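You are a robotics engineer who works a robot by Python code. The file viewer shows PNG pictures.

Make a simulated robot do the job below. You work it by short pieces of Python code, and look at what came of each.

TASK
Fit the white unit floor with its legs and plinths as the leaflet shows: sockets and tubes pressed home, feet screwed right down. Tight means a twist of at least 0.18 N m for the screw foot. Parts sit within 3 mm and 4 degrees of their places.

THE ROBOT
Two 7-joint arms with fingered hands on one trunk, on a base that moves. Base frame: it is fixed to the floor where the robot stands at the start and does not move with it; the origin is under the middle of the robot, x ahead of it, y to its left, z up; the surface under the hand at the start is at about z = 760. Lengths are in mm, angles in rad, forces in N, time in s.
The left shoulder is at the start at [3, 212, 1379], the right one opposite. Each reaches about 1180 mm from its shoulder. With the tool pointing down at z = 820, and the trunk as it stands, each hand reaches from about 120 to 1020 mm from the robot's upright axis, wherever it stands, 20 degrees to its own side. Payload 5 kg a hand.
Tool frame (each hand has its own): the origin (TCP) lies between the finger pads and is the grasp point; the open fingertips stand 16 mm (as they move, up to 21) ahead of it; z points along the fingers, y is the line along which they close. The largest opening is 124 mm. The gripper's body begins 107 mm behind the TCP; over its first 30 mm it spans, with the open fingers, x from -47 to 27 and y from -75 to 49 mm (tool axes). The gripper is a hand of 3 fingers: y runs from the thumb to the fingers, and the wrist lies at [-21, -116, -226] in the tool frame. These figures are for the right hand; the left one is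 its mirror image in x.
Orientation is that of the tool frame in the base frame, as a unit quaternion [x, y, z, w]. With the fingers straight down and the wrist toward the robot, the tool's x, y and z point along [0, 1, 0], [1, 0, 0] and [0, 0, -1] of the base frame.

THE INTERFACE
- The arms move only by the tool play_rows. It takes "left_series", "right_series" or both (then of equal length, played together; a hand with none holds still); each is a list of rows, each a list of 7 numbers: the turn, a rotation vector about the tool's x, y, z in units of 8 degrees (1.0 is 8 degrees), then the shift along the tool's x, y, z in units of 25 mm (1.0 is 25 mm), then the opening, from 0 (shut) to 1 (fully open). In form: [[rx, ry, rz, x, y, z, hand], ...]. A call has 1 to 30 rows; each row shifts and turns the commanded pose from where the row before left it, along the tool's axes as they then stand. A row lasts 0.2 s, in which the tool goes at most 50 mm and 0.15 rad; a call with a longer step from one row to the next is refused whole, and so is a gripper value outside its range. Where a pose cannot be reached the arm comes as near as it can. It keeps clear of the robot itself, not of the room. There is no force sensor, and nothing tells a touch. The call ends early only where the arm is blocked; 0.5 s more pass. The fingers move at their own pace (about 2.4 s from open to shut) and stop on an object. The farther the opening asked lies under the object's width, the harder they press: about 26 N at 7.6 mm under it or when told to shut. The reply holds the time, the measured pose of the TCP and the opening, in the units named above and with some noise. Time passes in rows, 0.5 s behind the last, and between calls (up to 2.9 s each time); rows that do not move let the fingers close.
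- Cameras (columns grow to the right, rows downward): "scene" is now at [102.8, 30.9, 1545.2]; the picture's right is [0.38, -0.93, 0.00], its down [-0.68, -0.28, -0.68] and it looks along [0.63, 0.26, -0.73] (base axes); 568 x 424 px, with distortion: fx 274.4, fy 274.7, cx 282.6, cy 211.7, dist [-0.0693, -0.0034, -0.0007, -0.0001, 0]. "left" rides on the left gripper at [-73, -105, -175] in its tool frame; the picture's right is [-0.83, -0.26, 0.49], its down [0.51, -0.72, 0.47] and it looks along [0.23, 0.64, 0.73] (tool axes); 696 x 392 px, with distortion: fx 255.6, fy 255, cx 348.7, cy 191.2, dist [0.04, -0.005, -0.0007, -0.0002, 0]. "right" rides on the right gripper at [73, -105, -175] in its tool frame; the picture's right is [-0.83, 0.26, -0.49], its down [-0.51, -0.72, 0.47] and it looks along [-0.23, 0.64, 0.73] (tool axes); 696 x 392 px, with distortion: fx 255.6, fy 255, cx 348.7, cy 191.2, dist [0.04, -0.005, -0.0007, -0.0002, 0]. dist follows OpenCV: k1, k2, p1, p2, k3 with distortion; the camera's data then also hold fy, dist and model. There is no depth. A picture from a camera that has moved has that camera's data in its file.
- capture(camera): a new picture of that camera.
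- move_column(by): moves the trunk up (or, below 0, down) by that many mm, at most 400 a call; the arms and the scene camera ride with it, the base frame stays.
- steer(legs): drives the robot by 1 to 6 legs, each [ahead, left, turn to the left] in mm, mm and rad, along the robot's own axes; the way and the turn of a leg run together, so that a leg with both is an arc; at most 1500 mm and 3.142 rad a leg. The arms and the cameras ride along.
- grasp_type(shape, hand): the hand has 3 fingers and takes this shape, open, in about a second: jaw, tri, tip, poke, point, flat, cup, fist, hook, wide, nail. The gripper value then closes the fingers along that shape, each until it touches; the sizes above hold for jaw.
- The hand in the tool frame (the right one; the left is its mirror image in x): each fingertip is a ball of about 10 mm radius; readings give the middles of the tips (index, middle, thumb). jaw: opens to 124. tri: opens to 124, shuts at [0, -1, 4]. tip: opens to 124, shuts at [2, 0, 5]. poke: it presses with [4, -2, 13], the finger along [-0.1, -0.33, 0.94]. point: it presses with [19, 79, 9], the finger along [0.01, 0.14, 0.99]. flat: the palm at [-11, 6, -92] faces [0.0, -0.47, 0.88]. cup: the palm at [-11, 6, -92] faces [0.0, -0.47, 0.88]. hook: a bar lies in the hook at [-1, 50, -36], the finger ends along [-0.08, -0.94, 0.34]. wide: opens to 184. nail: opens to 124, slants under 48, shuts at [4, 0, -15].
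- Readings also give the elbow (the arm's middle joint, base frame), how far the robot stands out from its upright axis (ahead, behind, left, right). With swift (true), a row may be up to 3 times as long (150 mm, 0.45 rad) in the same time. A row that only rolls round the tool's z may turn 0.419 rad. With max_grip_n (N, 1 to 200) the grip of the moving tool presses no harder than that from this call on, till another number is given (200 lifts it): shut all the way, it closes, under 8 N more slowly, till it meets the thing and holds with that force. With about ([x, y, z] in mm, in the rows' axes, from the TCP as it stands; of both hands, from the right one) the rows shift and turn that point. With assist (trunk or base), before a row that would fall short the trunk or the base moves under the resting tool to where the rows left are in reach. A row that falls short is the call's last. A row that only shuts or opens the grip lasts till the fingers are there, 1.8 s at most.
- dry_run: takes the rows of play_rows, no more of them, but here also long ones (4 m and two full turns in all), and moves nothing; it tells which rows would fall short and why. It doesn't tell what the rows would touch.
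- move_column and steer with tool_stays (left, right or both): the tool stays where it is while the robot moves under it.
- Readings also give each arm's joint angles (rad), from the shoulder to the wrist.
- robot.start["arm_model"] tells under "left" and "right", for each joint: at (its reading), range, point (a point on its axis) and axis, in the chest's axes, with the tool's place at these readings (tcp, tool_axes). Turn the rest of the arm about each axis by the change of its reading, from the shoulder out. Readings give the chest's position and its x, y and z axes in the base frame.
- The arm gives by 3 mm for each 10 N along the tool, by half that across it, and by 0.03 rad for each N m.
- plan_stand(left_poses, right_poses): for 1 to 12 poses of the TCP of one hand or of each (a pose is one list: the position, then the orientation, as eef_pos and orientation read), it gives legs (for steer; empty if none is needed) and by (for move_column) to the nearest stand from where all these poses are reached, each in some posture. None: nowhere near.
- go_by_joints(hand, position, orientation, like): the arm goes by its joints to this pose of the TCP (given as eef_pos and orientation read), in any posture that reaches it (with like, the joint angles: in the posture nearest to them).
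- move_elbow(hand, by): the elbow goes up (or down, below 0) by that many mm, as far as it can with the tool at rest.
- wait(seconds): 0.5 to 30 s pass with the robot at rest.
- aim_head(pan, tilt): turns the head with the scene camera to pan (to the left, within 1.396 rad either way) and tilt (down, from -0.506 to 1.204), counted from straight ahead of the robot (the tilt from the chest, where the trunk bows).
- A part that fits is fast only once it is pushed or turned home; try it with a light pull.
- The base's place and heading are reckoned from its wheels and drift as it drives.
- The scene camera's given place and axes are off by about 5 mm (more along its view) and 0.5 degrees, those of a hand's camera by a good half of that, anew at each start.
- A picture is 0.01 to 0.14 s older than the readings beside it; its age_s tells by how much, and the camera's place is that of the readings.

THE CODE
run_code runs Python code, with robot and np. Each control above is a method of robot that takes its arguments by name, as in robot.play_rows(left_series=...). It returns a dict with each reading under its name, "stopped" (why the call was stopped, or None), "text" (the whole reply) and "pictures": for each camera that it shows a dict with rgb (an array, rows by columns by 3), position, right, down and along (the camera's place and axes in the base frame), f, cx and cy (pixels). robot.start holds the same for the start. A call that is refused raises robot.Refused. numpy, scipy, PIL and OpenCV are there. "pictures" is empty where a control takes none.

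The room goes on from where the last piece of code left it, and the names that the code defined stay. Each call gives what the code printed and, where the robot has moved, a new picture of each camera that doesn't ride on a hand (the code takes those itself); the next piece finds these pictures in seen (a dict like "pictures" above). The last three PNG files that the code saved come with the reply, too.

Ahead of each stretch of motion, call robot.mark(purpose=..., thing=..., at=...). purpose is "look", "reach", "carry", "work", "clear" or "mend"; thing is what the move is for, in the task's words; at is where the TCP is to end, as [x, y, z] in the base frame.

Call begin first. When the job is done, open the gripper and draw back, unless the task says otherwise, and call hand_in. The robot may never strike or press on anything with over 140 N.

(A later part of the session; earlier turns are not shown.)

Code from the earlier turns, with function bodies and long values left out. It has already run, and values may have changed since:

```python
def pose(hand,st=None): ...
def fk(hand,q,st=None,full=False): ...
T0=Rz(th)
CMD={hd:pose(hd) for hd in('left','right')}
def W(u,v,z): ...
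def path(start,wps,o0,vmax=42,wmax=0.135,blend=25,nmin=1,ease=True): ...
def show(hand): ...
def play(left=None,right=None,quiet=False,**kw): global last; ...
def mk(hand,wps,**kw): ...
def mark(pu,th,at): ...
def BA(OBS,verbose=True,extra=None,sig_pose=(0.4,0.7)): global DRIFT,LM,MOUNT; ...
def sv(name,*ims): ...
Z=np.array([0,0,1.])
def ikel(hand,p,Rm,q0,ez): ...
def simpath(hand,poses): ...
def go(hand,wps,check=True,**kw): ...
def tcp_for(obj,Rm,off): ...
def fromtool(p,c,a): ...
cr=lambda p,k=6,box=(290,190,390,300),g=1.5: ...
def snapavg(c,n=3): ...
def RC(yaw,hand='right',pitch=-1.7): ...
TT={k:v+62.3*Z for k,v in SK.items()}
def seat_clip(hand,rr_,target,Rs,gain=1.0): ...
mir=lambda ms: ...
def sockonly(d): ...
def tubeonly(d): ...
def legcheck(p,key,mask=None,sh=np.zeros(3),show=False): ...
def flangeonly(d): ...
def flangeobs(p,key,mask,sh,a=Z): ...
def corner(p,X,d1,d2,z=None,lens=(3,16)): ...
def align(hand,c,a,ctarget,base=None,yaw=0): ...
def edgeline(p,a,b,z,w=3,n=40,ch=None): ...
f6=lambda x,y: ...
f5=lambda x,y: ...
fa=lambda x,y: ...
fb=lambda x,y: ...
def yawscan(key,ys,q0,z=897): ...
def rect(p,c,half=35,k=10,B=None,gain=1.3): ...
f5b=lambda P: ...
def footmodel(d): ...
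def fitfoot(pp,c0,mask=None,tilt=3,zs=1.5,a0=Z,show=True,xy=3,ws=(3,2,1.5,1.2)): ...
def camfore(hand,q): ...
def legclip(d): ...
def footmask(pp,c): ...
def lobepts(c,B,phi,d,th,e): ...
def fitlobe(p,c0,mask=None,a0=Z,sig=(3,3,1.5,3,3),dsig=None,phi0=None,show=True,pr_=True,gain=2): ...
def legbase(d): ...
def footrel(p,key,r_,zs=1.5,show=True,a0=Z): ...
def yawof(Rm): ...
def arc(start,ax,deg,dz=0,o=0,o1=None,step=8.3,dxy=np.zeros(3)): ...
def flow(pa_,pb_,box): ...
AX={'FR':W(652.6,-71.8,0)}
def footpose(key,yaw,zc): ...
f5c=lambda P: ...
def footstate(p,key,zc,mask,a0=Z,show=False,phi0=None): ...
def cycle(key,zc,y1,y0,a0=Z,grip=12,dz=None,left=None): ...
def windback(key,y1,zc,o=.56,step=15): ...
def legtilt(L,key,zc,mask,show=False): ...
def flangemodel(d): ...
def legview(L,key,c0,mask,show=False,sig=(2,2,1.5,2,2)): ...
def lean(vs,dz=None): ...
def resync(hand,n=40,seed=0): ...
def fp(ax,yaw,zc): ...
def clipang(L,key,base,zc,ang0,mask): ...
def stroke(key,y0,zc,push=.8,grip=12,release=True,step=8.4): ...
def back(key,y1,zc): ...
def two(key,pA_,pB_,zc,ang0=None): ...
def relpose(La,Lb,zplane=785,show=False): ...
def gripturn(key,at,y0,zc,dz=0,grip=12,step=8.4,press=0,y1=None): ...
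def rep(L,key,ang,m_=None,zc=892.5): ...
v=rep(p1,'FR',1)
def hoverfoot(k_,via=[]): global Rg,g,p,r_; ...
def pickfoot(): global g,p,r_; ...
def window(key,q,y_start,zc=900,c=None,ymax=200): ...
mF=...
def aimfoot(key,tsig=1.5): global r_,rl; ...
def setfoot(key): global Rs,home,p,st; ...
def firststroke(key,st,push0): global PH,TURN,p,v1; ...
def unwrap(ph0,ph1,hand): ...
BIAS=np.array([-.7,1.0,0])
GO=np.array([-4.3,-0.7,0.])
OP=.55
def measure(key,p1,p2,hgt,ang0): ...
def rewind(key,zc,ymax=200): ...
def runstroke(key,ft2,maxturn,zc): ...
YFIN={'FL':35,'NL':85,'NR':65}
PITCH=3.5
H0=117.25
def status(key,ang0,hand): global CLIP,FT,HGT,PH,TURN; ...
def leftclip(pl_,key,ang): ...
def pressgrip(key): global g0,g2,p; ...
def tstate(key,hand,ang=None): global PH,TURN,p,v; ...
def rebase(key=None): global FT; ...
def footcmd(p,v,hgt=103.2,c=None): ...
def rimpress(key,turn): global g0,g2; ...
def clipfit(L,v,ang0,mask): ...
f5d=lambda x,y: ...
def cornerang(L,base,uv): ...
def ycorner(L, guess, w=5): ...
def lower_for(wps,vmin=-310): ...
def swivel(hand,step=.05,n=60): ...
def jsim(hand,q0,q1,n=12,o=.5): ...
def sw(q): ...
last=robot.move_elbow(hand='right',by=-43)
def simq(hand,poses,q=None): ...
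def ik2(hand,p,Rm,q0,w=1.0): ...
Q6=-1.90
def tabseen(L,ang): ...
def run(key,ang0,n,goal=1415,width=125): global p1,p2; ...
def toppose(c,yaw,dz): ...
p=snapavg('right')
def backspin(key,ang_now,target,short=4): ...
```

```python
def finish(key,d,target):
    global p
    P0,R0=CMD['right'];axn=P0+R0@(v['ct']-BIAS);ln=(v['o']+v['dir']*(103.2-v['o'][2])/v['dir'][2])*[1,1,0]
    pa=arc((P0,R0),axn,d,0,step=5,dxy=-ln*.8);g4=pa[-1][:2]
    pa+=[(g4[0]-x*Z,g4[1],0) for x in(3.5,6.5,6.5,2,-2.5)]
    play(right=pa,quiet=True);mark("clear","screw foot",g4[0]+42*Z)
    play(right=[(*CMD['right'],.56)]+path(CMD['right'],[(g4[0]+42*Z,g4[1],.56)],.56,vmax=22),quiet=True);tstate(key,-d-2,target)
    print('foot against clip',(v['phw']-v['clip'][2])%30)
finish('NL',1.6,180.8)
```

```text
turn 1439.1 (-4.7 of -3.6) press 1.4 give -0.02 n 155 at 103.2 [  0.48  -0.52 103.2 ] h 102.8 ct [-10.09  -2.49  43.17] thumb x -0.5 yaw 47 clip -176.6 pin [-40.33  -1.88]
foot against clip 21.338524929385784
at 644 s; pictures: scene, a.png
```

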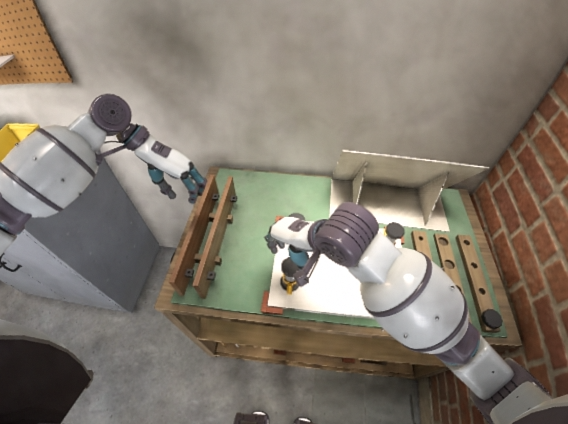

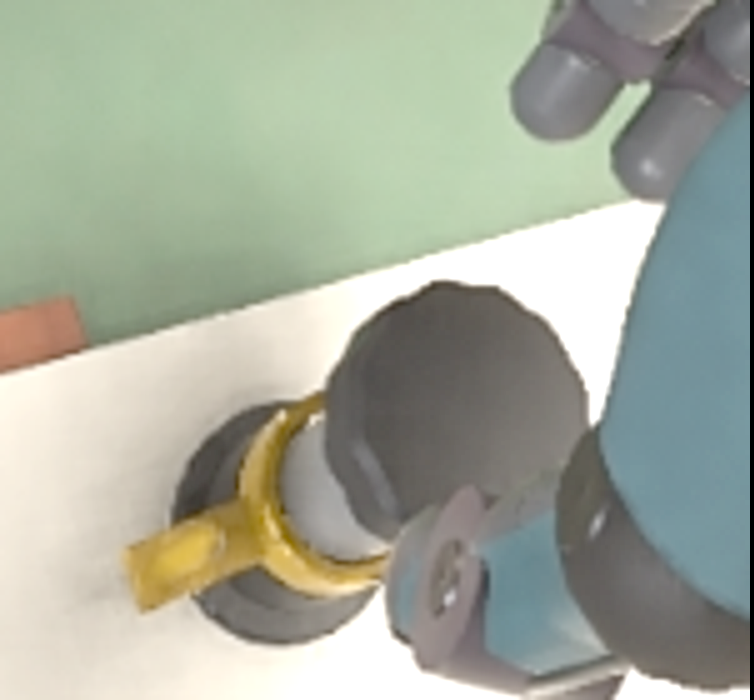

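```python
rebase()
Rg=RC(-15,pitch=-1.2);g=tcp_for(LM['f3'],Rg,[-5,-1.5,5.3])
mid=(W(500,-150,935),RC(-15,pitch=-1.2),.55)
wA=[(W(510,60,940),RC(10,pitch=-1.2),.55),mid];wB=[(g+75*Z+T0@np.array([0,25,0]),RC(-18,pitch=-1.2),.54),(g+34*Z,Rg,.53),(g,Rg,.53)]
pa=mk('right',wA+wB,vmax=36);print(np.array(last['right_elbow'])@T0,sw(last['right_joint angles']))
o=swivel('right',step=.05,n=50)[1]
for r in o[::2]:
    sm=simq('right',pa,r[3:]);print(r[:3].round(),round(sw(r[3:])),r[4].round(2),r[8].round(2),'-> min v',sm[:,1].min().round(),'end',sm[-1,:3].round(),'q6',sm[:,8].min().round(2))
```

```text
right 23 shift [-0.08  0.02  0.53] rot [ 0.07 -0.05  0.04] res [0.22 0.13 0.26] per tip 0.41
[ 228.34 -225.33  972.7 ] -38.110818195448935
[ 222. -215.  967.] -36 0.48 -1.46 -> min v -370.0 end [-107. -363. 1095.] q6 -1.53
[ 207. -198.  954.] -33 0.43 -1.48 -> min v -341.0 end [-110. -333. 1064.] q6 -1.54
[ 193. -179.  942.] -29 0.39 -1.51 -> min v -312.0 end [-110. -304. 1037.] q6 -1.56
[ 178. -159.  932.] -25 0.34 -1.54 -> min v -284.0 end [-107. -276. 1014.] q6 -1.57
[ 164. -138.  922.] -21 0.29 -1.56 -> min v -257.0 end [-100. -249.  993.] q6 -1.59
[ 151. -115.  914.] -17 0.24 -1.59 -> min v -230.0 end [ -92. -223.  975.] q6 -1.6
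[138. -92. 908.] -13 0.19 -1.61 -> min v -205.0 end [ -81. -197.  959.] q6 -1.61
[125. -68. 903.] -9 0.14 -1.63 -> min v -181.0 end [ -70. -173.  946.] q6 -1.63
[114. -42. 900.] -5 0.08 -1.65 -> min v -158.0 end [ -57. -151.  934.] q6 -1.65
[103. -17. 899.] -1 0.02 -1.67 -> min v -148.0 end [ -50. -140.  930.] q6 -1.66
[ 93.   9. 899.] 3 -0.03 -1.69 -> min v -148.0 end [ -50. -140.  930.] q6 -1.66
[ 83.  35. 901.] 7 -0.09 -1.7 -> min v -148.0 end [ -50. -140.  930.] q6 -1.66
[ 75.  62. 905.] 10 -0.15 -1.72 -> min v -148.0 end [ -50. -140.  930.] q6 -1.66
[ 68.  88. 910.] 14 -0.21 -1.73 -> min v -148.0 end [ -50. -140.  930.] q6 -1.66
[ 62. 114. 917.] 18 -0.26 -1.74 -> min v -148.0 end [ -50. -140.  930.] q6 -1.66
[ 57. 140. 925.] 22 -0.32 -1.74 -> min v -148.0 end [ -50. -140.  930.] q6 -1.66
[ 53. 161. 933.] 26 -0.37 -1.75 -> min v -148.0 end [ -50. -140.  930.] q6 -1.66
[ 53. 161. 933.] 26 -0.37 -1.75 -> min v -148.0 end [ -50. -140.  930.] q6 -1.66
[ 53. 161. 933.] 26 -0.37 -1.75 -> min v -148.0 end [ -50. -140.  930.] q6 -1.66
[ 53. 161. 933.] 26 -0.37 -1.75 -> min v -148.0 end [ -50. -140.  930.] q6 -1.66
[ 53. 161. 933.] 26 -0.37 -1.75 -> min v -148.0 end [ -50. -140.  930.] q6 -1.66
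[ 53. 161. 933.] 26 -0.37 -1.75 -> min v -148.0 end [ -50. -140.  930.] q6 -1.66
[ 53. 161. 933.] 26 -0.37 -1.75 -> min v -148.0 end [ -50. -140.  930.] q6 -1.66
[ 53. 161. 933.] 26 -0.37 -1.75 -> min v -148.0 end [ -50. -140.  930.] q6 -1.66
[ 53. 161. 933.] 26 -0.37 -1.75 -> min v -148.0 end [ -50. -140.  930.] q6 -1.66
at 644 s; pictures: scene
```

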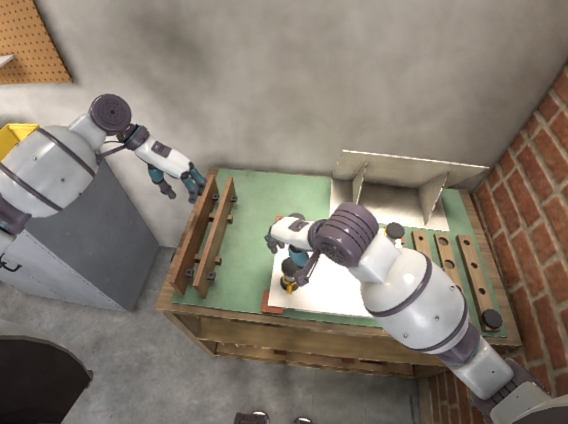

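```python
import inspect
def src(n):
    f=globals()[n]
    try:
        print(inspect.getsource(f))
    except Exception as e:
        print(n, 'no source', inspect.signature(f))
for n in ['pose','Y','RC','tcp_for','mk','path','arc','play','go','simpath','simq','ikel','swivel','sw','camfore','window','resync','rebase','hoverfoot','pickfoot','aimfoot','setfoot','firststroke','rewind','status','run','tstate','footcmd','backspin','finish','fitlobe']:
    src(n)
print(last.keys())
print(last['text'])
```

```text
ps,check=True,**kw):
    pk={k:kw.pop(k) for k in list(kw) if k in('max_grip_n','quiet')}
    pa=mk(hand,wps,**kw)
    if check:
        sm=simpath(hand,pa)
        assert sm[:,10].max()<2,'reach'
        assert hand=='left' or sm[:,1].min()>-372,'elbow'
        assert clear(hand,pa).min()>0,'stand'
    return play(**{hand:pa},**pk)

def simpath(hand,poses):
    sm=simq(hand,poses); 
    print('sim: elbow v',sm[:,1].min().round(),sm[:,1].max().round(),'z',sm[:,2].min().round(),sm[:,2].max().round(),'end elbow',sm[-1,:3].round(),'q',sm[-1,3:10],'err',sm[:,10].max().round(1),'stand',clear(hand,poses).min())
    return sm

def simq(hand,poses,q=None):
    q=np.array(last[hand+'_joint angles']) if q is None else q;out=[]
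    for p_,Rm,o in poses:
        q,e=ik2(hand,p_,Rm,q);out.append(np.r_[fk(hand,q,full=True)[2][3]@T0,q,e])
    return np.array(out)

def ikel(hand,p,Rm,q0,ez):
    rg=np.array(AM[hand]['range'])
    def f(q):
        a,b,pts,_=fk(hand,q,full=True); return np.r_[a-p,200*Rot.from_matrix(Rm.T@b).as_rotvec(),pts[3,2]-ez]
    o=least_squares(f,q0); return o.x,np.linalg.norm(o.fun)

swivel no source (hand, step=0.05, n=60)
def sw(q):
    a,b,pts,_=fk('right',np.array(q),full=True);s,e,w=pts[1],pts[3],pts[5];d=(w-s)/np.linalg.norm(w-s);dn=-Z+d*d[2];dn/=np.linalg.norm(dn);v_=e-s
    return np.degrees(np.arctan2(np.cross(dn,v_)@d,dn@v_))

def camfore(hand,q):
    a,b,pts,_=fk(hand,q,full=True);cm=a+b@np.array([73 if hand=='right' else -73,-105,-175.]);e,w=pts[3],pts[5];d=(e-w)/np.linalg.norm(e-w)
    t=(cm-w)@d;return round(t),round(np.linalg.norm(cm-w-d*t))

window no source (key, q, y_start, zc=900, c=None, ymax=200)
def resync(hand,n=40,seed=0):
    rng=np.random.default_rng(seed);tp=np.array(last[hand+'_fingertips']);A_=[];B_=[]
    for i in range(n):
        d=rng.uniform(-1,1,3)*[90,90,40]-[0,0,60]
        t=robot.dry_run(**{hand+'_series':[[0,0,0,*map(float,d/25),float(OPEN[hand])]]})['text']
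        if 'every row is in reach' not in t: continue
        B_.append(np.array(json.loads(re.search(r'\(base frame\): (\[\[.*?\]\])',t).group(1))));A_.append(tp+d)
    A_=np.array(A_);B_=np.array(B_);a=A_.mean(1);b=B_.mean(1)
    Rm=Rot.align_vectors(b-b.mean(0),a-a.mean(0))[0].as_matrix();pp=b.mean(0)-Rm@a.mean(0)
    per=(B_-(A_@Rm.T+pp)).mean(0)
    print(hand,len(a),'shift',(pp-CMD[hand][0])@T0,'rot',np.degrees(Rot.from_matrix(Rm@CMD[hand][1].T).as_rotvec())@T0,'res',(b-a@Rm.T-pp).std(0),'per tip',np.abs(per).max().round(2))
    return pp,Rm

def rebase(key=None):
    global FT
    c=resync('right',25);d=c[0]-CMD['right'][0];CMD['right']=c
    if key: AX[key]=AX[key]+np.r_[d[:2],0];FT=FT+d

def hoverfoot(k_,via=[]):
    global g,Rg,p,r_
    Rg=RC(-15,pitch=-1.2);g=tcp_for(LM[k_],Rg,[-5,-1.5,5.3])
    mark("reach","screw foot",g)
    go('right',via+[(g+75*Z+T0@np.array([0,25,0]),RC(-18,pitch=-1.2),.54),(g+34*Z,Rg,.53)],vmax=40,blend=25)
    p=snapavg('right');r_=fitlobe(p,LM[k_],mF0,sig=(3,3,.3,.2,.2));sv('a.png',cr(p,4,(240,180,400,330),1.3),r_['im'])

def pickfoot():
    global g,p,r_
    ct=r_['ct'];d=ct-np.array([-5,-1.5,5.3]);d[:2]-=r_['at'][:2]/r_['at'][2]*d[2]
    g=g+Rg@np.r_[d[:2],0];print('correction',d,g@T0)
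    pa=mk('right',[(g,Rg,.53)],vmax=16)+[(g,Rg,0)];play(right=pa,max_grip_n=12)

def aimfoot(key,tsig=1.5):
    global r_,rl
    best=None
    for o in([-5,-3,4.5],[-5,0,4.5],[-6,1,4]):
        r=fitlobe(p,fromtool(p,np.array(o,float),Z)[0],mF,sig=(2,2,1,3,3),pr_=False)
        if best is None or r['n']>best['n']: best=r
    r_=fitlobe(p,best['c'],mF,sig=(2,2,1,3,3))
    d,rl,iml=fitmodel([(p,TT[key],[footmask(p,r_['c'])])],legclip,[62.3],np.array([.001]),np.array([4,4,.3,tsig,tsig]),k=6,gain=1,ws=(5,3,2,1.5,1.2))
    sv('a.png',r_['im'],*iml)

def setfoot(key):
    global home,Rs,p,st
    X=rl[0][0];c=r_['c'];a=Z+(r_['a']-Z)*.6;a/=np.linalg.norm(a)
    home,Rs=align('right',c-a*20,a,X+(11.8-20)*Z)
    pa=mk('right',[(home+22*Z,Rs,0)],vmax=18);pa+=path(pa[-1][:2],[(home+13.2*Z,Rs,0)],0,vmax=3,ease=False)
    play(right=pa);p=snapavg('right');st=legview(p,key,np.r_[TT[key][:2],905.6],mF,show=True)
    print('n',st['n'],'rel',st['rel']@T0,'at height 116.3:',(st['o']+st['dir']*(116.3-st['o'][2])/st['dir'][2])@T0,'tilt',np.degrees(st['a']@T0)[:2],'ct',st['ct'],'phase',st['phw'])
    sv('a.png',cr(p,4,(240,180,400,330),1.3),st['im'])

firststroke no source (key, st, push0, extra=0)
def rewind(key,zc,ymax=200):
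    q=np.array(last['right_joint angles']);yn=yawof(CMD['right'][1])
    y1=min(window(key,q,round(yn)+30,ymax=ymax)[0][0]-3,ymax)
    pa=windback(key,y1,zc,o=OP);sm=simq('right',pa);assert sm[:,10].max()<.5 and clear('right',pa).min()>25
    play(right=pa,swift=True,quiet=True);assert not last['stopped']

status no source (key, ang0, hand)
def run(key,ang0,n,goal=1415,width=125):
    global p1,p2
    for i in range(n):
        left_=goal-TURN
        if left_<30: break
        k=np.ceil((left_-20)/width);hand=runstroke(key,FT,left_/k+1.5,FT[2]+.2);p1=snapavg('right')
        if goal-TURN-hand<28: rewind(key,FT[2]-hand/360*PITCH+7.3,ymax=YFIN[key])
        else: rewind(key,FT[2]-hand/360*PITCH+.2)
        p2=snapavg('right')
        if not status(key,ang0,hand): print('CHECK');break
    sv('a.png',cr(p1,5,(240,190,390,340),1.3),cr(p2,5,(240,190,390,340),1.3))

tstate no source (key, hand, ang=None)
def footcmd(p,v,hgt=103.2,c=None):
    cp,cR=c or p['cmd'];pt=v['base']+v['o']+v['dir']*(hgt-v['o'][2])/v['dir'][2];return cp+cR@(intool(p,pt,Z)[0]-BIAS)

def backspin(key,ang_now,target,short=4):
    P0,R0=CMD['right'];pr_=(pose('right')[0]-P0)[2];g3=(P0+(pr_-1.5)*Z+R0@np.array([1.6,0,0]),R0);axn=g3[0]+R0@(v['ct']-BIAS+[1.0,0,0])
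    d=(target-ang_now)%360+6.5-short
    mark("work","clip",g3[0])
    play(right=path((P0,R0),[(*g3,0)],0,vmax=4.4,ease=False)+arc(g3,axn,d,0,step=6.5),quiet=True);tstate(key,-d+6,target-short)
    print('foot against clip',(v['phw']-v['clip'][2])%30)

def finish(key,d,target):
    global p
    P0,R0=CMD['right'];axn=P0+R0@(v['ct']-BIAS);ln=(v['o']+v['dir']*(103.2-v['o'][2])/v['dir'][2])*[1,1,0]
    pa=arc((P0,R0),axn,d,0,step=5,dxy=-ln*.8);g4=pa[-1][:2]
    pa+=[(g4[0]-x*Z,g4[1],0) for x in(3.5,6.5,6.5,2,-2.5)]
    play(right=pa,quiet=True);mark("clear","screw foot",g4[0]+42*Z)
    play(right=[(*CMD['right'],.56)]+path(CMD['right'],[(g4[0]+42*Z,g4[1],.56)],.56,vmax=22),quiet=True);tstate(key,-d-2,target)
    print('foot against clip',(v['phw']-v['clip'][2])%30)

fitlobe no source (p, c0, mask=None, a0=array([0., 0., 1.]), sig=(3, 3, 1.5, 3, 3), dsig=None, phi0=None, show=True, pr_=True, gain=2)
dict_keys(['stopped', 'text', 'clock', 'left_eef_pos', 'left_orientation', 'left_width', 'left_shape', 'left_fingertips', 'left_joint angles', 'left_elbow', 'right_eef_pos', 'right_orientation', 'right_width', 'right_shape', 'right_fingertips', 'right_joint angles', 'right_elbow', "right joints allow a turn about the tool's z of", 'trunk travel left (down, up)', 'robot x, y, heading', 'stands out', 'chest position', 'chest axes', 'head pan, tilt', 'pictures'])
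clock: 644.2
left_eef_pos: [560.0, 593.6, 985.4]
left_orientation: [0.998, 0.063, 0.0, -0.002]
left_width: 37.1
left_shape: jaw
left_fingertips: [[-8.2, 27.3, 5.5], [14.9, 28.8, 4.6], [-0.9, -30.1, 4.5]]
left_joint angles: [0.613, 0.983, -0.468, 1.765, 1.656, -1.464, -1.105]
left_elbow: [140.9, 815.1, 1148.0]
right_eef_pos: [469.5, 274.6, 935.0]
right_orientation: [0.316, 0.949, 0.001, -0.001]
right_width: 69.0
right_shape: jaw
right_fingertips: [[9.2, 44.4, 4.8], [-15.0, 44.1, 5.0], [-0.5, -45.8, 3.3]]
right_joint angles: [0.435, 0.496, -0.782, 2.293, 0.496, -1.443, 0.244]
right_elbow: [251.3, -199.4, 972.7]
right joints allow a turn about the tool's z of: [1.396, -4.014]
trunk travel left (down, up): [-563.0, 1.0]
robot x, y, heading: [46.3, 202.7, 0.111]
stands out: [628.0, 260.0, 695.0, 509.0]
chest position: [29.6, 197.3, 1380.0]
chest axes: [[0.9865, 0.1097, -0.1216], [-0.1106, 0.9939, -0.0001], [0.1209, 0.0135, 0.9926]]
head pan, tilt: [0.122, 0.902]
at 644 s; pictures: none, as the robot has not moved
```

```python
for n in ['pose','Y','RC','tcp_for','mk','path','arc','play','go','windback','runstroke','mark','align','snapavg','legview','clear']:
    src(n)
print(g@T0, yawof(Rg), [(w[0]@T0, yawof(w[1]), w[2]) for w in wA], [(w[0]@T0, yawof(w[1]), w[2]) for w in wB])
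print(YFIN, GO, OP, Q6, PITCH, H0, BIAS)
```

```text
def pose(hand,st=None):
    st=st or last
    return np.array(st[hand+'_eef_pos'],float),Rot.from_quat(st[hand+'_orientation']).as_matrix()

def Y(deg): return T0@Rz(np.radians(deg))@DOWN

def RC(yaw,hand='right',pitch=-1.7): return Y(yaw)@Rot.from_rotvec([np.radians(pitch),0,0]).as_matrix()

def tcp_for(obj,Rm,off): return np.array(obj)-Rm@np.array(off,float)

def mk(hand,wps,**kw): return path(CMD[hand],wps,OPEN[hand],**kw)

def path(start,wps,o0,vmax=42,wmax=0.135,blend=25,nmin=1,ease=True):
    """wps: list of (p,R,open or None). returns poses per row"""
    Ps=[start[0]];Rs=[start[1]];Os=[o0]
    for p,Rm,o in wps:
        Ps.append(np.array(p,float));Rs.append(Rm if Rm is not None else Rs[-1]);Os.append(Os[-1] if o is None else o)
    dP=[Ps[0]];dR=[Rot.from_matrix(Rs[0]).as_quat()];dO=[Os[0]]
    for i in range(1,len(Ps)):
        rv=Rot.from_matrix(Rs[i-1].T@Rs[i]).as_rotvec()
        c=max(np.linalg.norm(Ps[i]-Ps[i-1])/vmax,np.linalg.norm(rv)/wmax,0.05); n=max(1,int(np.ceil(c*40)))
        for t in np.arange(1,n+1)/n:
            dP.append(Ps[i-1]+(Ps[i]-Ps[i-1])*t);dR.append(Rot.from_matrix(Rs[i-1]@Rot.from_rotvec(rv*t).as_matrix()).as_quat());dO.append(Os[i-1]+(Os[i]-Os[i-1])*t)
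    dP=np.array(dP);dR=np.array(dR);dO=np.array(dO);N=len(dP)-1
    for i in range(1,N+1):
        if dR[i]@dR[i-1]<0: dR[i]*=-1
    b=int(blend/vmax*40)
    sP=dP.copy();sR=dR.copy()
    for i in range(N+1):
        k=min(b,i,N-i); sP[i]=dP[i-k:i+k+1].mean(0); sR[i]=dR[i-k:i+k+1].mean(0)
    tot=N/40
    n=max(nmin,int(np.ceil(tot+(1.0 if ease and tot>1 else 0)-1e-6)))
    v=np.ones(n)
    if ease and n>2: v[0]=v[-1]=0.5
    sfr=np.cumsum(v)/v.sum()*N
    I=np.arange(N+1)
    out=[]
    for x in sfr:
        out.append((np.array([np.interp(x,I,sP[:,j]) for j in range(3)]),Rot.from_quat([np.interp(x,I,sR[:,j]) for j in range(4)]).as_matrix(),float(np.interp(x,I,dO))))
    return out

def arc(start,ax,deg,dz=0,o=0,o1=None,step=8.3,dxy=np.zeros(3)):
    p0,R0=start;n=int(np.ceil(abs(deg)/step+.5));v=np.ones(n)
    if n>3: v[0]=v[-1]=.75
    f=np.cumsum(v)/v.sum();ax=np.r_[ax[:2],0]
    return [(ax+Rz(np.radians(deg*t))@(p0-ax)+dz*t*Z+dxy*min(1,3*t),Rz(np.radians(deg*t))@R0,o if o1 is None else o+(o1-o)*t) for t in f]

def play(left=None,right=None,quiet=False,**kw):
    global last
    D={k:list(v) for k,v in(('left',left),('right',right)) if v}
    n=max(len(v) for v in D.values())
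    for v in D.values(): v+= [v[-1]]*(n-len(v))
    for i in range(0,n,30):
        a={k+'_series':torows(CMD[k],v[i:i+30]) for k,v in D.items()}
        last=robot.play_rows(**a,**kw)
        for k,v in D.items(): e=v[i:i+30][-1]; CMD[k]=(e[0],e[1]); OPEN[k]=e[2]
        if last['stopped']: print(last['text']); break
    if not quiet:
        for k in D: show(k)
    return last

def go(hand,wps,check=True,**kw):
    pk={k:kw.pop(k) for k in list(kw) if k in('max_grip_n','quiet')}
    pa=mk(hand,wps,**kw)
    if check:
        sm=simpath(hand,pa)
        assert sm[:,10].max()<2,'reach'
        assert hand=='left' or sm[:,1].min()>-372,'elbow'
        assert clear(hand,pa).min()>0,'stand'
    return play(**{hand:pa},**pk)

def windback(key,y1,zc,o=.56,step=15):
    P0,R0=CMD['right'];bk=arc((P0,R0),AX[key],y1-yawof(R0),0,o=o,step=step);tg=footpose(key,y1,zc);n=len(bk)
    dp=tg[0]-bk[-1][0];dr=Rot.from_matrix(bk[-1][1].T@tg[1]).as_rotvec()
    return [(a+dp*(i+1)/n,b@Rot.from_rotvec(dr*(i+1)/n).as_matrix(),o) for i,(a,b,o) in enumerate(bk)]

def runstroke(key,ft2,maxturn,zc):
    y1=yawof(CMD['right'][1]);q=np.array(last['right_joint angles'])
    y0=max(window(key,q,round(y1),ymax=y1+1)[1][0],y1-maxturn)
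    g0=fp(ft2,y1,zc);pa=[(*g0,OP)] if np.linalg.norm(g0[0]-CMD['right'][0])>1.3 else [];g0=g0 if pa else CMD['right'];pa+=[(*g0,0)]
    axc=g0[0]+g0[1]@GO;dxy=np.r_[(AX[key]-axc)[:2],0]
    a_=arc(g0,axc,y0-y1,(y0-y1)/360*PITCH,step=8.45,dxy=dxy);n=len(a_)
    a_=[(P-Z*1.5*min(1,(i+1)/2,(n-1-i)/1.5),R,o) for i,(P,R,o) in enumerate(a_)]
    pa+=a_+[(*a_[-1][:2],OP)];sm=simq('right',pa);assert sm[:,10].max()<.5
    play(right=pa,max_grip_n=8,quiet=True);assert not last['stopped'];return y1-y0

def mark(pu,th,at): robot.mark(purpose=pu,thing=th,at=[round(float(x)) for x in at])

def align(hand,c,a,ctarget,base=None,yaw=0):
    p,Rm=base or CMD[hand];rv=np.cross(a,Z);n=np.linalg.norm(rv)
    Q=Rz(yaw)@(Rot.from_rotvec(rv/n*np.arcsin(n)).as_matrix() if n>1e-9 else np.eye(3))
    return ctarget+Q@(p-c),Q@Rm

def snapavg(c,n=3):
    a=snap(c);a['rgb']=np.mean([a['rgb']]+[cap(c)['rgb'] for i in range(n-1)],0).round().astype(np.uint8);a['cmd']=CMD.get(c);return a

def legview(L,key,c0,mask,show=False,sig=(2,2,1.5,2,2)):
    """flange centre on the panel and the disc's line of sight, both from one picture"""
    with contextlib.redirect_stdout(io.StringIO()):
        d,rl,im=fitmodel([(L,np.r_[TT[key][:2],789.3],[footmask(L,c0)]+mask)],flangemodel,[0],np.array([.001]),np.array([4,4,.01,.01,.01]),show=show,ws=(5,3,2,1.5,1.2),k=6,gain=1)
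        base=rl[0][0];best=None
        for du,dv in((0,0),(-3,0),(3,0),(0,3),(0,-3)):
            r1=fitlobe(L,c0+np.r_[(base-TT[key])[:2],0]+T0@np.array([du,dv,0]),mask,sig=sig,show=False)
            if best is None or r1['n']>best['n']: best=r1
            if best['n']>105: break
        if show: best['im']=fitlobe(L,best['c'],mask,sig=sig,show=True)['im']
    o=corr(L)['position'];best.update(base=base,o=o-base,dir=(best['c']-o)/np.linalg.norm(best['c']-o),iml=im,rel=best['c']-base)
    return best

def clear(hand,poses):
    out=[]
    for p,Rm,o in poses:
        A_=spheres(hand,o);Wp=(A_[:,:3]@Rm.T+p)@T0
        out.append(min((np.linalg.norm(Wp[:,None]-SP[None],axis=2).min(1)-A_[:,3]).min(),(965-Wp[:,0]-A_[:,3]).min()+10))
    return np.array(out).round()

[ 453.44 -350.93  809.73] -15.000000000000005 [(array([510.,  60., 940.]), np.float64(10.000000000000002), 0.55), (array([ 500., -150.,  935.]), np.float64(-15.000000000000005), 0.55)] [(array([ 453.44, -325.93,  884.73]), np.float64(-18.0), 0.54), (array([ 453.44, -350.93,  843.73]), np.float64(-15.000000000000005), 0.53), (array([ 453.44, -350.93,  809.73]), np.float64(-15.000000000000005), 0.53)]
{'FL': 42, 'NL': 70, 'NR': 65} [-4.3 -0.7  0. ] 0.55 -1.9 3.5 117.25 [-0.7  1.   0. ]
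at 644 s; pictures: none, as the robot has not moved
```

```python
q0=np.array(last['right_joint angles'])
print('sw now',sw(q0))
P0,R0=CMD['right']
def circle(P,Rm,q):
    out=[]
    a,b,pts,_=fk('right',q,full=True)
    for ez in np.arange(pts[3,2]+20,pts[3,2]-90,-5):
        qq,e=ikel('right',P,Rm,q,ez)
        if e>1: break
        q=qq;el=fk('right',qq,full=True)[2][3]@T0
        out.append((ez,sw(qq),el,qq))
    return out
for ez,s_,el,qq in circle(P0,R0,q0):
    pa=path((P0,R0),wA+wB,.56,vmax=40,blend=25)
    sm=simq('right',pa,qq)
    print(round(ez),round(s_),el.round(),'min v',sm[:,1].min().round(),'end',sm[-1,:3].round(),sm[-1,3:10].round(2),'sw',round(sw(sm[-1,3:10])),'err',sm[:,10].max().round(1))
import io,contextlib
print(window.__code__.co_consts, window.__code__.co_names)
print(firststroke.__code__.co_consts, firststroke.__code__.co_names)
```

```text
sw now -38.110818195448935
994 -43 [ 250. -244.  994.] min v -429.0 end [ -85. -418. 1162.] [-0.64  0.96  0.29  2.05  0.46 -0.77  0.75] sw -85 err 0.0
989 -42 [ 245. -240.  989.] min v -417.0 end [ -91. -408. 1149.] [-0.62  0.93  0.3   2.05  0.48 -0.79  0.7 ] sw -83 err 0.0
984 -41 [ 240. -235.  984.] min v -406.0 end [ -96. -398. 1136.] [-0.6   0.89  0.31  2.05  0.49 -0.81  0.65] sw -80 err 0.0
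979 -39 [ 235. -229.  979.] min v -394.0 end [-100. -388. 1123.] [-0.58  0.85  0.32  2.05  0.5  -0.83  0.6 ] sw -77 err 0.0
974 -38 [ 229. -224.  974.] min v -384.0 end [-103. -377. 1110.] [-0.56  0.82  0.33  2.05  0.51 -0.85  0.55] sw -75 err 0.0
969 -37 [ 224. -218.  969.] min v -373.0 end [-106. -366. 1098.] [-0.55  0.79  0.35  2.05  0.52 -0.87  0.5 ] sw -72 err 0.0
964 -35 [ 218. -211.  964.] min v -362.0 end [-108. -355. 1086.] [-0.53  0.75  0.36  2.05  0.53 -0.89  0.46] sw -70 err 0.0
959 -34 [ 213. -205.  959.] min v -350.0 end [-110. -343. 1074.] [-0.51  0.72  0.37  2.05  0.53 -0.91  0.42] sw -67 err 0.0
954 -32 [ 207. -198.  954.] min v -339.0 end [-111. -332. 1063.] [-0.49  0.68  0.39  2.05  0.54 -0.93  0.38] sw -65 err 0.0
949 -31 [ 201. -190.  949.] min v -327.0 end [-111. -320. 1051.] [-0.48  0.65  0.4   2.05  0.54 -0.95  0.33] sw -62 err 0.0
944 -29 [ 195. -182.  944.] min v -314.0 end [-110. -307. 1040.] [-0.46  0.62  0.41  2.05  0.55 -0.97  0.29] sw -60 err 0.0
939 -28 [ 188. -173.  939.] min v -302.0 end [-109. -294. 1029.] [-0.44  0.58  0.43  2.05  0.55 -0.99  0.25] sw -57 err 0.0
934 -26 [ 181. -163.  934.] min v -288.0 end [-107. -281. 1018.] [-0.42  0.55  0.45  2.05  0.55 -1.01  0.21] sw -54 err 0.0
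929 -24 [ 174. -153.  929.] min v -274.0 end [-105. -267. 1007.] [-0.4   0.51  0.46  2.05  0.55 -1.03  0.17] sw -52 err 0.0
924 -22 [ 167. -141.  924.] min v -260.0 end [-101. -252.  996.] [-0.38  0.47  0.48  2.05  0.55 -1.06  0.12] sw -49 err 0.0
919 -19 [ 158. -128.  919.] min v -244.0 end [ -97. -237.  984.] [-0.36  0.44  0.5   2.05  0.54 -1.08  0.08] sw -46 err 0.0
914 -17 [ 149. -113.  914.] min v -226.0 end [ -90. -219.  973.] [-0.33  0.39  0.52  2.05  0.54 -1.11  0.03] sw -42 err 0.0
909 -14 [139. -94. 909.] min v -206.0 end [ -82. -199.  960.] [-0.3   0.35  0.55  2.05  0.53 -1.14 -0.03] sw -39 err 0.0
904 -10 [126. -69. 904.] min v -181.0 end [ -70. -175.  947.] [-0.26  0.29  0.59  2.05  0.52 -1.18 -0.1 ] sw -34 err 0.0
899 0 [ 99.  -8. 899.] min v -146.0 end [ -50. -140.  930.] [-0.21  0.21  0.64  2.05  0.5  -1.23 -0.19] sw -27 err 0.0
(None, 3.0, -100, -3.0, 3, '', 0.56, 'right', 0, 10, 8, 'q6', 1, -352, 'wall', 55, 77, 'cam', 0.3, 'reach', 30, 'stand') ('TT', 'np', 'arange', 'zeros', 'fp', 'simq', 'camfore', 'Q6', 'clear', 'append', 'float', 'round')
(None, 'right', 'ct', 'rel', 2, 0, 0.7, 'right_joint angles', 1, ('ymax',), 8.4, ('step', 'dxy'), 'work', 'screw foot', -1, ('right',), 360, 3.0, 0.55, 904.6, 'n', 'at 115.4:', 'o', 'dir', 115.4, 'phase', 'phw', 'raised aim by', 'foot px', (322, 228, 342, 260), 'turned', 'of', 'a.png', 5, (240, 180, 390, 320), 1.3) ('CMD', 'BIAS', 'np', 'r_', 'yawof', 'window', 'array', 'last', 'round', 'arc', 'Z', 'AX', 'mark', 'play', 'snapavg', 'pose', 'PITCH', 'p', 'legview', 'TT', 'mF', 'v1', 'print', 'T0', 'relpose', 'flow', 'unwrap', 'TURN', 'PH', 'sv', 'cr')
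at 644 s; pictures: none, as the robot has not moved
```

```python
def scan(key,q,y_start,zc=900):
    res={}
    for sg in(1,-1):
        qq=q.copy();out=[]
        for y in np.arange(y_start,y_start+sg*160,sg*10):
            P,Rm=fp(np.r_[TT[key][:2],zc],y,zc)
            sm=simq('right',[(P,Rm,.56)],qq);qq=sm[-1,3:10]
            out.append((y,sm[-1,:3].round(),qq.round(2),camfore('right',qq),sm[-1,10].round(1)))
        res[sg]=out
    return res[-1][::-1]+res[1][1:]
for ez,s_,el,qq in circle(P0,R0,q0):
    if round(ez) not in(944,934,924): continue
    pa=path((P0,R0),wA+wB,.56,vmax=40,blend=25)
    sm=simq('right',pa,qq);q1=sm[-1,3:10]
    pm=tcp_for(TT['NR'],RC(-15,pitch=-1.2),[31,14,44])
    pa=path(pa[-1][:2],[(g+125*Z,Rg,0),(pm,Rg,0)],0)
    sm=simq('right',pa,q1);q2=sm[-1,3:10]
    print('level',round(ez),'pm',pm@T0)
    for r in scan('NR',q2,-15):
        if -85<=r[0]<=95: print('  ',r)
```

```text
level 944 pm [ 479.57 -100.38  921.6 ]
   (np.int64(-85), array([ 83.,   5., 899.]), array([ 0.07, -0.04, -0.11,  2.22, -0.79, -2.  ,  1.17]), (-59, 90), np.float64(9.1))
   (np.int64(-75), array([ 79., -30., 898.]), array([ 0.07,  0.04, -0.14,  2.25, -0.69, -2.  ,  1.1 ]), (-56, 92), np.float64(0.9))
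   (np.int64(-65), array([ 71., -85., 902.]), array([ 0.05,  0.15, -0.19,  2.29, -0.54, -1.97,  1.08]), (-56, 91), np.float64(0.0))
   (np.int64(-55), array([  56., -111.,  907.]), array([ 0.01,  0.21, -0.19,  2.32, -0.44, -1.89,  1.  ]), (-56, 92), np.float64(0.0))
   (np.int64(-45), array([  43., -139.,  914.]), array([-0.02,  0.27, -0.18,  2.35, -0.32, -1.81,  0.91]), (-55, 92), np.float64(0.0))
   (np.int64(-35), array([  32., -169.,  924.]), array([-0.04,  0.33, -0.16,  2.37, -0.2 , -1.72,  0.83]), (-52, 94), np.float64(0.0))
   (np.int64(-25), array([  23., -200.,  936.]), array([-0.07,  0.4 , -0.14,  2.39, -0.07, -1.63,  0.74]), (-49, 96), np.float64(0.0))
   (np.int64(-15), array([  17., -232.,  951.]), array([-0.09,  0.47, -0.12,  2.39,  0.07, -1.54,  0.64]), (-43, 98), np.float64(0.0))
   (np.int64(-5), array([  14., -264.,  969.]), array([-0.11,  0.55, -0.1 ,  2.38,  0.21, -1.45,  0.53]), (-36, 101), np.float64(0.0))
   (np.int64(5), array([  14., -295.,  990.]), array([-0.12,  0.62, -0.08,  2.37,  0.36, -1.36,  0.42]), (-28, 104), np.float64(0.0))
   (np.int64(15), array([  19., -325., 1012.]), array([-0.12,  0.7 , -0.08,  2.35,  0.51, -1.27,  0.29]), (-18, 106), np.float64(0.0))
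   (np.int64(25), array([  27., -352., 1035.]), array([-0.11,  0.78, -0.08,  2.32,  0.67, -1.2 ,  0.14]), (-7, 107), np.float64(0.0))
   (np.int64(35), array([  39., -374., 1056.]), array([-0.09,  0.84, -0.1 ,  2.28,  0.82, -1.14, -0.03]), (5, 107), np.float64(0.0))
   (np.int64(45), array([  53., -390., 1074.]), array([-0.06,  0.9 , -0.12,  2.24,  0.98, -1.11, -0.22]), (19, 106), np.float64(0.0))
   (np.int64(55), array([  68., -399., 1085.]), array([-0.01,  0.93, -0.15,  2.2 ,  1.13, -1.11, -0.41]), (34, 102), np.float64(0.0))
   (np.int64(65), array([  84., -403., 1091.]), array([ 0.04,  0.95, -0.19,  2.16,  1.26, -1.15, -0.61]), (50, 95), np.float64(0.0))
   (np.int64(75), array([ 102., -403., 1093.]), array([ 0.1 ,  0.95, -0.23,  2.11,  1.36, -1.22, -0.79]), (64, 86), np.float64(0.0))
   (np.int64(85), array([ 120., -401., 1092.]), array([ 0.17,  0.95, -0.28,  2.07,  1.45, -1.31, -0.96]), (76, 76), np.float64(0.0))
   (np.int64(95), array([ 140., -396., 1090.]), array([ 0.24,  0.93, -0.32,  2.02,  1.5 , -1.4 , -1.11]), (86, 64), np.float64(0.0))
level 934 pm [ 479.57 -100.38  921.6 ]
   (np.int64(-85), array([ 83.,   5., 899.]), array([ 0.07, -0.04, -0.11,  2.22, -0.79, -2.  ,  1.17]), (-59, 90), np.float64(9.1))
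   (np.int64(-75), array([ 79., -30., 898.]), array([ 0.07,  0.04, -0.14,  2.25, -0.69, -2.  ,  1.1 ]), (-56, 92), np.float64(0.9))
   (np.int64(-65), array([ 65., -56., 899.]), array([ 0.04,  0.09, -0.15,  2.29, -0.59, -1.93,  1.02]), (-55, 92), np.float64(0.0))
   (np.int64(-55), array([ 50., -82., 902.]), array([ 0.  ,  0.14, -0.15,  2.32, -0.48, -1.86,  0.93]), (-54, 93), np.float64(0.0))
   (np.int64(-45), array([  37., -110.,  908.]), array([-0.03,  0.2 , -0.14,  2.35, -0.36, -1.78,  0.85]), (-51, 94), np.float64(0.0))
   (np.int64(-35), array([  26., -139.,  915.]), array([-0.05,  0.26, -0.12,  2.37, -0.23, -1.71,  0.76]), (-48, 96), np.float64(0.0))
   (np.int64(-25), array([  17., -171.,  926.]), array([-0.08,  0.33, -0.1 ,  2.39, -0.09, -1.63,  0.66]), (-43, 99), np.float64(0.0))
   (np.int64(-15), array([  11., -203.,  939.]), array([-0.1 ,  0.4 , -0.08,  2.39,  0.05, -1.54,  0.57]), (-37, 101), np.float64(0.0))
   (np.int64(-5), array([   7., -236.,  955.]), array([-0.11,  0.48, -0.06,  2.38,  0.2 , -1.46,  0.46]), (-29, 103), np.float64(0.0))
   (np.int64(5), array([   8., -268.,  973.]), array([-0.12,  0.55, -0.05,  2.37,  0.35, -1.38,  0.35]), (-20, 106), np.float64(0.0))
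   (np.int64(15), array([  12., -299.,  993.]), array([-0.12,  0.63, -0.04,  2.35,  0.51, -1.31,  0.22]), (-10, 107), np.float64(0.0))
   (np.int64(25), array([  20., -326., 1013.]), array([-0.12,  0.7 , -0.04,  2.32,  0.66, -1.25,  0.07]), (1, 108), np.float64(0.0))
   (np.int64(35), array([  31., -349., 1032.]), array([-0.1 ,  0.77, -0.05,  2.28,  0.82, -1.2 , -0.09]), (13, 107), np.float64(0.0))
   (np.int64(45), array([  44., -367., 1048.]), array([-0.07,  0.82, -0.07,  2.24,  0.97, -1.18, -0.27]), (27, 104), np.float64(0.0))
   (np.int64(55), array([  60., -378., 1060.]), array([-0.03,  0.86, -0.1 ,  2.2 ,  1.11, -1.18, -0.45]), (42, 99), np.float64(0.0))
   (np.int64(65), array([  77., -385., 1068.]), array([ 0.02,  0.88, -0.13,  2.16,  1.24, -1.22, -0.63]), (56, 92), np.float64(0.0))
   (np.int64(75), array([  96., -387., 1071.]), array([ 0.08,  0.89, -0.18,  2.11,  1.34, -1.28, -0.81]), (69, 83), np.float64(0.0))
   (np.int64(85), array([ 115., -387., 1073.]), array([ 0.15,  0.89, -0.22,  2.07,  1.42, -1.36, -0.97]), (80, 72), np.float64(0.0))
   (np.int64(95), array([ 135., -384., 1073.]), array([ 0.22,  0.89, -0.27,  2.02,  1.48, -1.45, -1.12]), (89, 60), np.float64(0.0))
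level 924 pm [ 479.57 -100.38  921.6 ]
   (np.int64(-85), array([ 83.,   5., 899.]), array([ 0.07, -0.04, -0.11,  2.22, -0.79, -2.  ,  1.17]), (-59, 90), np.float64(9.1))
   (np.int64(-75), array([ 79., -30., 898.]), array([ 0.07,  0.04, -0.14,  2.25, -0.69, -2.  ,  1.1 ]), (-56, 92), np.float64(0.9))
   (np.int64(-65), array([ 62., -33., 898.]), array([ 0.03,  0.04, -0.13,  2.29, -0.62, -1.9 ,  0.97]), (-54, 93), np.float64(0.0))
   (np.int64(-55), array([ 46., -49., 899.]), array([-0.01,  0.07, -0.11,  2.32, -0.53, -1.82,  0.86]), (-51, 95), np.float64(0.0))
   (np.int64(-45), array([ 32., -76., 903.]), array([-0.04,  0.13, -0.1 ,  2.35, -0.4 , -1.75,  0.77]), (-47, 97), np.float64(0.0))
   (np.int64(-35), array([  21., -106.,  909.]), array([-0.06,  0.19, -0.08,  2.37, -0.27, -1.69,  0.68]), (-42, 99), np.float64(0.0))
   (np.int64(-25), array([  12., -138.,  917.]), array([-0.08,  0.26, -0.06,  2.39, -0.12, -1.62,  0.58]), (-36, 101), np.float64(0.0))
   (np.int64(-15), array([   6., -171.,  927.]), array([-0.1 ,  0.33, -0.04,  2.39,  0.03, -1.55,  0.48]), (-29, 104), np.float64(0.0))
   (np.int64(-5), array([   2., -204.,  940.]), array([-0.12,  0.4 , -0.02,  2.38,  0.18, -1.48,  0.38]), (-21, 105), np.float64(0.0))
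   (np.int64(5), array([   3., -237.,  956.]), array([-0.12,  0.47, -0.01,  2.37,  0.34, -1.41,  0.27]), (-12, 107), np.float64(0.0))
   (np.int64(15), array([   6., -268.,  973.]), array([-0.13,  0.55,  0.01,  2.35,  0.5 , -1.35,  0.14]), (-2, 108), np.float64(0.0))
   (np.int64(25), array([  13., -296.,  991.]), array([-0.12,  0.62,  0.01,  2.32,  0.65, -1.3 , -0.  ]), (10, 107), np.float64(0.0))
   (np.int64(35), array([  24., -320., 1007.]), array([-0.1 ,  0.68, -0.  ,  2.28,  0.81, -1.26, -0.16]), (22, 105), np.float64(0.0))
   (np.int64(45), array([  37., -339., 1022.]), array([-0.08,  0.74, -0.02,  2.24,  0.95, -1.25, -0.32]), (36, 101), np.float64(0.0))
   (np.int64(55), array([  53., -353., 1034.]), array([-0.04,  0.78, -0.04,  2.2 ,  1.09, -1.26, -0.49]), (49, 96), np.float64(0.0))
   (np.int64(65), array([  71., -362., 1042.]), array([ 0.01,  0.81, -0.08,  2.16,  1.21, -1.3 , -0.66]), (62, 88), np.float64(0.0))
   (np.int64(75), array([  90., -367., 1048.]), array([ 0.07,  0.82, -0.12,  2.11,  1.31, -1.36, -0.83]), (74, 78), np.float64(0.0))
   (np.int64(85), array([ 110., -369., 1052.]), array([ 0.13,  0.83, -0.17,  2.07,  1.39, -1.43, -0.98]), (84, 67), np.float64(0.0))
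   (np.int64(95), array([ 131., -368., 1055.]), array([ 0.19,  0.84, -0.22,  2.02,  1.44, -1.51, -1.12]), (92, 55), np.float64(0.0))
at 644 s; pictures: none, as the robot has not moved
```

```python
mark("reach","screw foot",g)
last=robot.move_elbow(hand='right',by=-50)
print(last['text'][:300]);q=np.array(last['right_joint angles'])
print(np.array(last['right_elbow'])@T0,sw(q),q)
show('right')
rebase()
sm=simpath('right',mk('right',wA+wB,vmax=40,blend=25))
```

```text
clock: 645.5
left_eef_pos: [560.2, 593.3, 985.6]
left_orientation: [0.998, 0.063, 0.0, -0.002]
left_width: 37.1
left_shape: jaw
left_fingertips: [[-8.2, 27.3, 5.5], [14.9, 28.8, 4.6], [-0.9, -30.1, 4.5]]
left_joint angles: [0.613, 0.983, -0.468, 1.765, 1.656, -1.464, -1.107]
left_elbow: [142.5, 814.
[ 165.42 -137.73  924.8 ] -21.205793945306763 [ 0.26  0.29 -0.57  2.29  0.41 -1.56 -0.01]
right t 645.5 tcp [495.33 222.1  934.9 ] err [-0.46 -1.12  0.77] rot [ 0.18  0.31 -0.17] w 69.0 
   elbow [ 165.42 -137.73  924.8 ] q [0.26, 0.293, -0.572, 2.29, 0.414, -1.562, -0.005] chest [29.5, 196.9, 1380.2]  
right 23 shift [0. 0. 0.] rot [0. 0. 0.] res [0.22 0.13 0.26] per tip 0.41
sim: elbow v -257.0 -145.0 z 922.0 997.0 end elbow [-100. -250.  994.] q [-0.38  0.47  0.48  2.05  0.55 -1.06  0.12] err 0.0 stand 217.0
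at 646 s; pictures: scene
```

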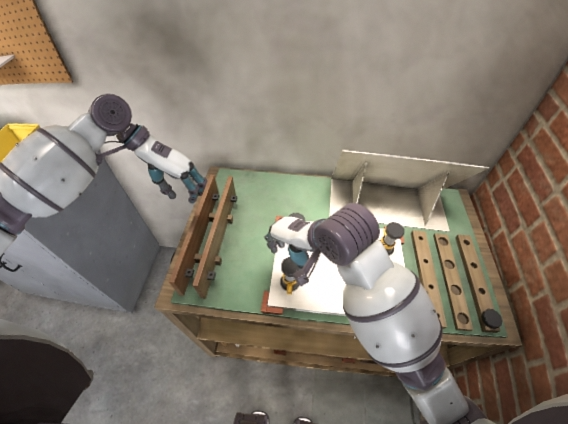

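```python
mark("reach","screw foot",g)
go('right',wA,vmax=42,blend=25)
sm=simpath('right',mk('right',wB,vmax=40,blend=25))
print(np.array(last['right_elbow'])@T0)
if sm[:,1].min()>-300: hoverfoot('f3')
```

```text
sim: elbow v -216.0 -145.0 z 922.0 947.0 end elbow [  -4. -216.  947.] q [-0.13  0.41  0.16  2.41  0.22 -1.54  0.42] err 0.0 stand 217.0
right t 648.3 tcp [ 499.03 -150.97  936.6 ] err [-0.97 -0.97  1.6 ] rot [-0.06  0.07 -0.11] w 67.7 
   elbow [  -5.68 -222.18  950.7 ] q [-0.136, 0.431, 0.157, 2.414, 0.227, -1.536, 0.438] chest [29.2, 197.3, 1380.3]  
sim: elbow v -262.0 -228.0 z 955.0 1001.0 end elbow [-102. -255.  998.] q [-0.38  0.48  0.48  2.05  0.55 -1.05  0.13] err 0.0 stand 235.0
[  -5.68 -222.18  950.7 ]
sim: elbow v -266.0 -228.0 z 955.0 1004.0 end elbow [-101. -266. 1004.] q [-0.39  0.5   0.51  2.11  0.57 -1.12  0.15] err 0.0 stand 235.0
right t 650.1 tcp [ 452.64 -351.54  844.5 ] err [-0.79 -0.61  0.77] rot [ 0.17 -0.05 -0.19] w 66.9 
   elbow [-100.93 -268.49 1006.6 ] q [-0.393, 0.511, 0.51, 2.107, 0.572, -1.112, 0.164] chest [29.0, 197.1, 1380.3]  
view 258 c [ 452.1  -355.58  804.47] tilt [0.02 0.02] +- [0.11 0.09 0.24 0.16 0.15] n 153 174 | tool [-4.87 -1.77 40.23] [0.24 1.25] phase world 15.5 tool 0.8
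at 650 s; pictures: scene, a.png
```

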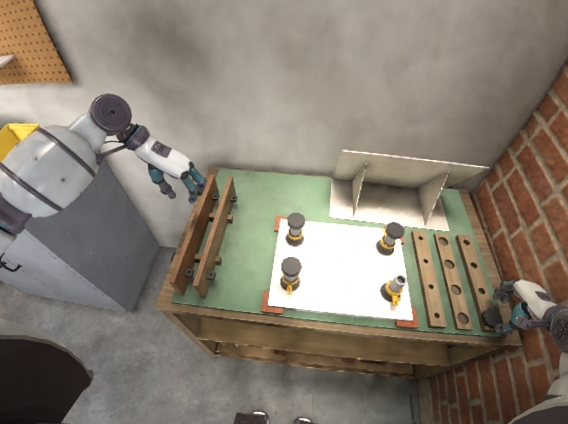

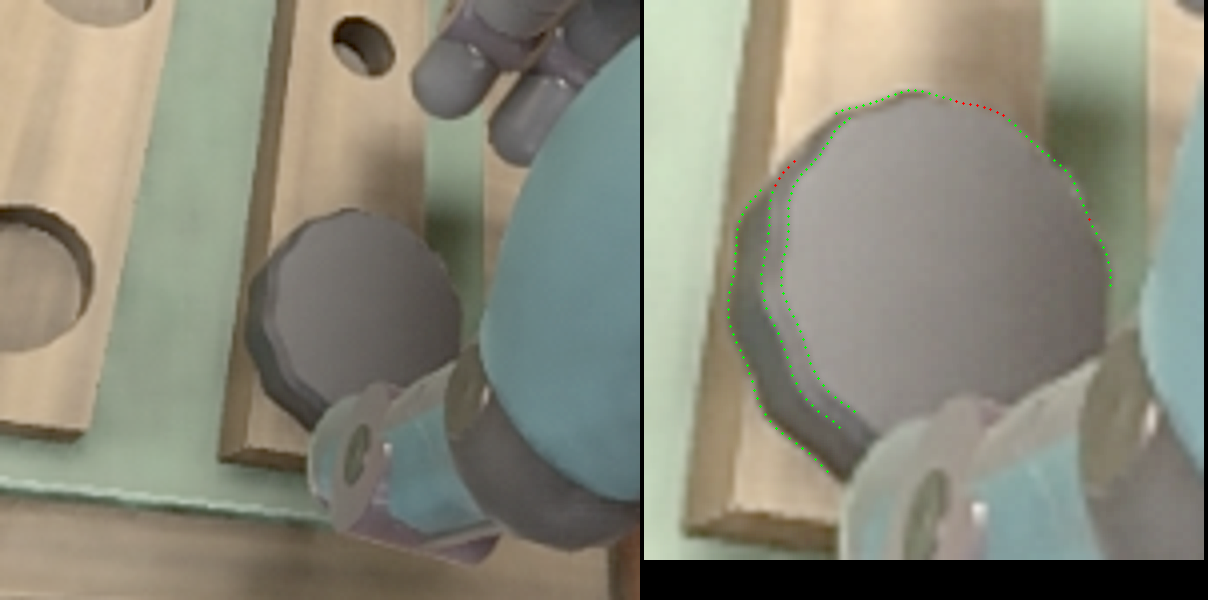

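```python
g=g-1*Z; pickfoot()
p=snapavg('right')
best=None
for o in([-5,-3,4.5],[-5,0,4.5],[-6,1,4]):
    r=fitlobe(p,fromtool(p,np.array(o,float),Z)[0],mF,sig=(2,2,1,3,3),pr_=False)
    if best is None or r['n']>best['n']: best=r
r_=fitlobe(p,best['c'],mF,sig=(2,2,1,3,3))
sv('a.png',cr(p,4,(240,180,400,330),1.3),r_['im'])
print(last['right_fingertips'])
```

```text
correction [ 0.28  0.49 34.93] [ 453.98 -350.79  808.74]
right t 652.8 tcp [ 453.5  -349.22  809.6 ] err [-0.48  1.57  0.86] rot [-0.15  0.01 -0.11] w 45.4 
   elbow [-103.92 -257.1  1000.3 ] q [-0.389, 0.485, 0.473, 2.054, 0.541, -1.049, 0.145] chest [29.0, 197.2, 1380.3]  
view 259 c [ 450.37 -357.02  805.42] tilt [1.18 0.59] +- [0.39 0.33 0.82 0.5  0.33] n 98 100 | tool [-5.83  0.6   4.72] [0.77 2.25] phase world 15.1 tool 0.3 
[[8.8, 31.0, 5.1], [-15.9, 32.5, 4.5], [0.0, -34.1, 3.4]]
at 653 s; pictures: scene, a.png
```

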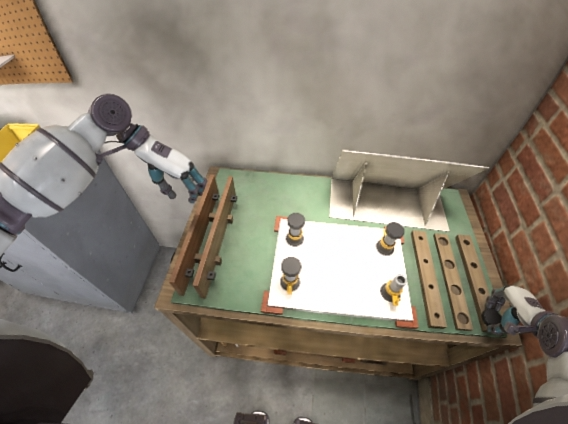

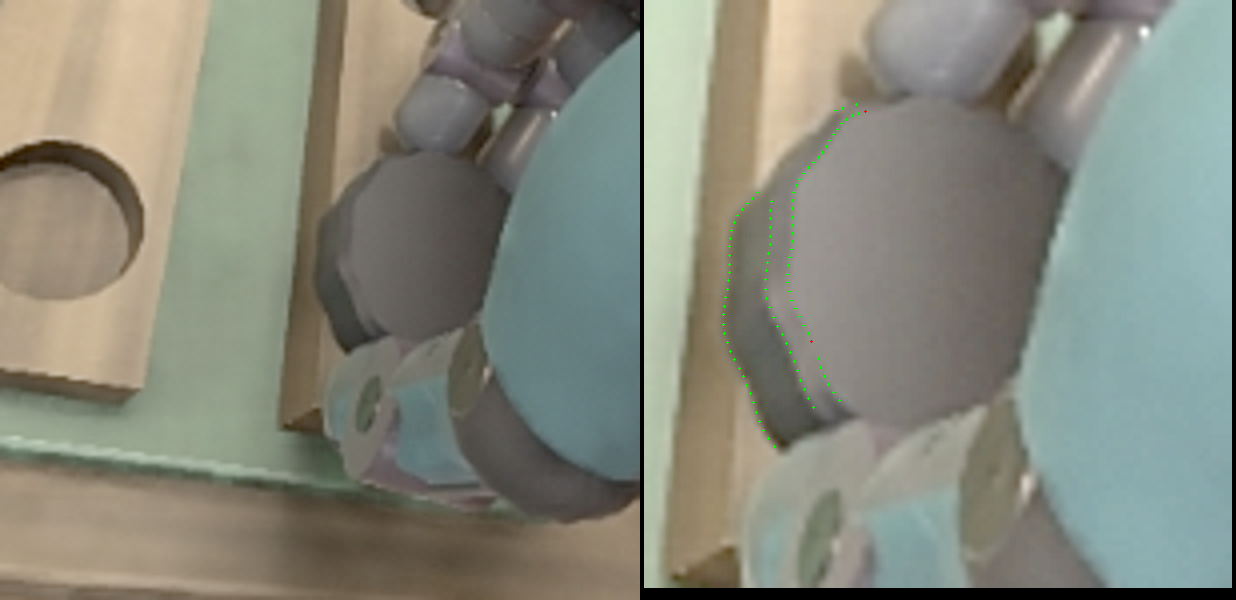

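```python
key='NR';y1=40
R1=RC(y1,pitch=-1.2);pm=tcp_for(TT[key],R1,[31,14,44]);print(pm@T0)
mark("carry","screw foot",tcp_for(TT[key]+28*Z,R1,[-5,-1,5]))
P0,R0=CMD['right']
pa=mk('right',[(P0+34*Z,R0,0)],vmax=10)
pa+=path(pa[-1][:2],[(W(460,-320,905),R0,0),(W(478,-190,925),RC(0,pitch=-1.2),0),(pm,R1,0)],0,vmax=36,blend=25)
sm=simpath('right',pa)
assert sm[:,1].min()>-345 and sm[:,10].max()<1
play(right=pa)
p=snapavg('right');aimfoot(key)
```

```text
[ 510.5  -107.64  921.6 ]
sim: elbow v -354.0 -260.0 z 1001.0 1038.0 end elbow [  30. -354. 1038.] q [-0.11  0.77  0.07  2.24  0.99 -1.23 -0.28] err 0.0 stand 224.0
Traceback (most recent call last):
  File "code223", line 9, in <module>
    assert sm[:,1].min()>-345 and sm[:,10].max()<1
           ^^^^^^^^^^^^^^^^^^^^^^^^^^^^^^^^^^^^^^^
AssertionError
at 653 s; pictures: none, as the robot has not moved
```

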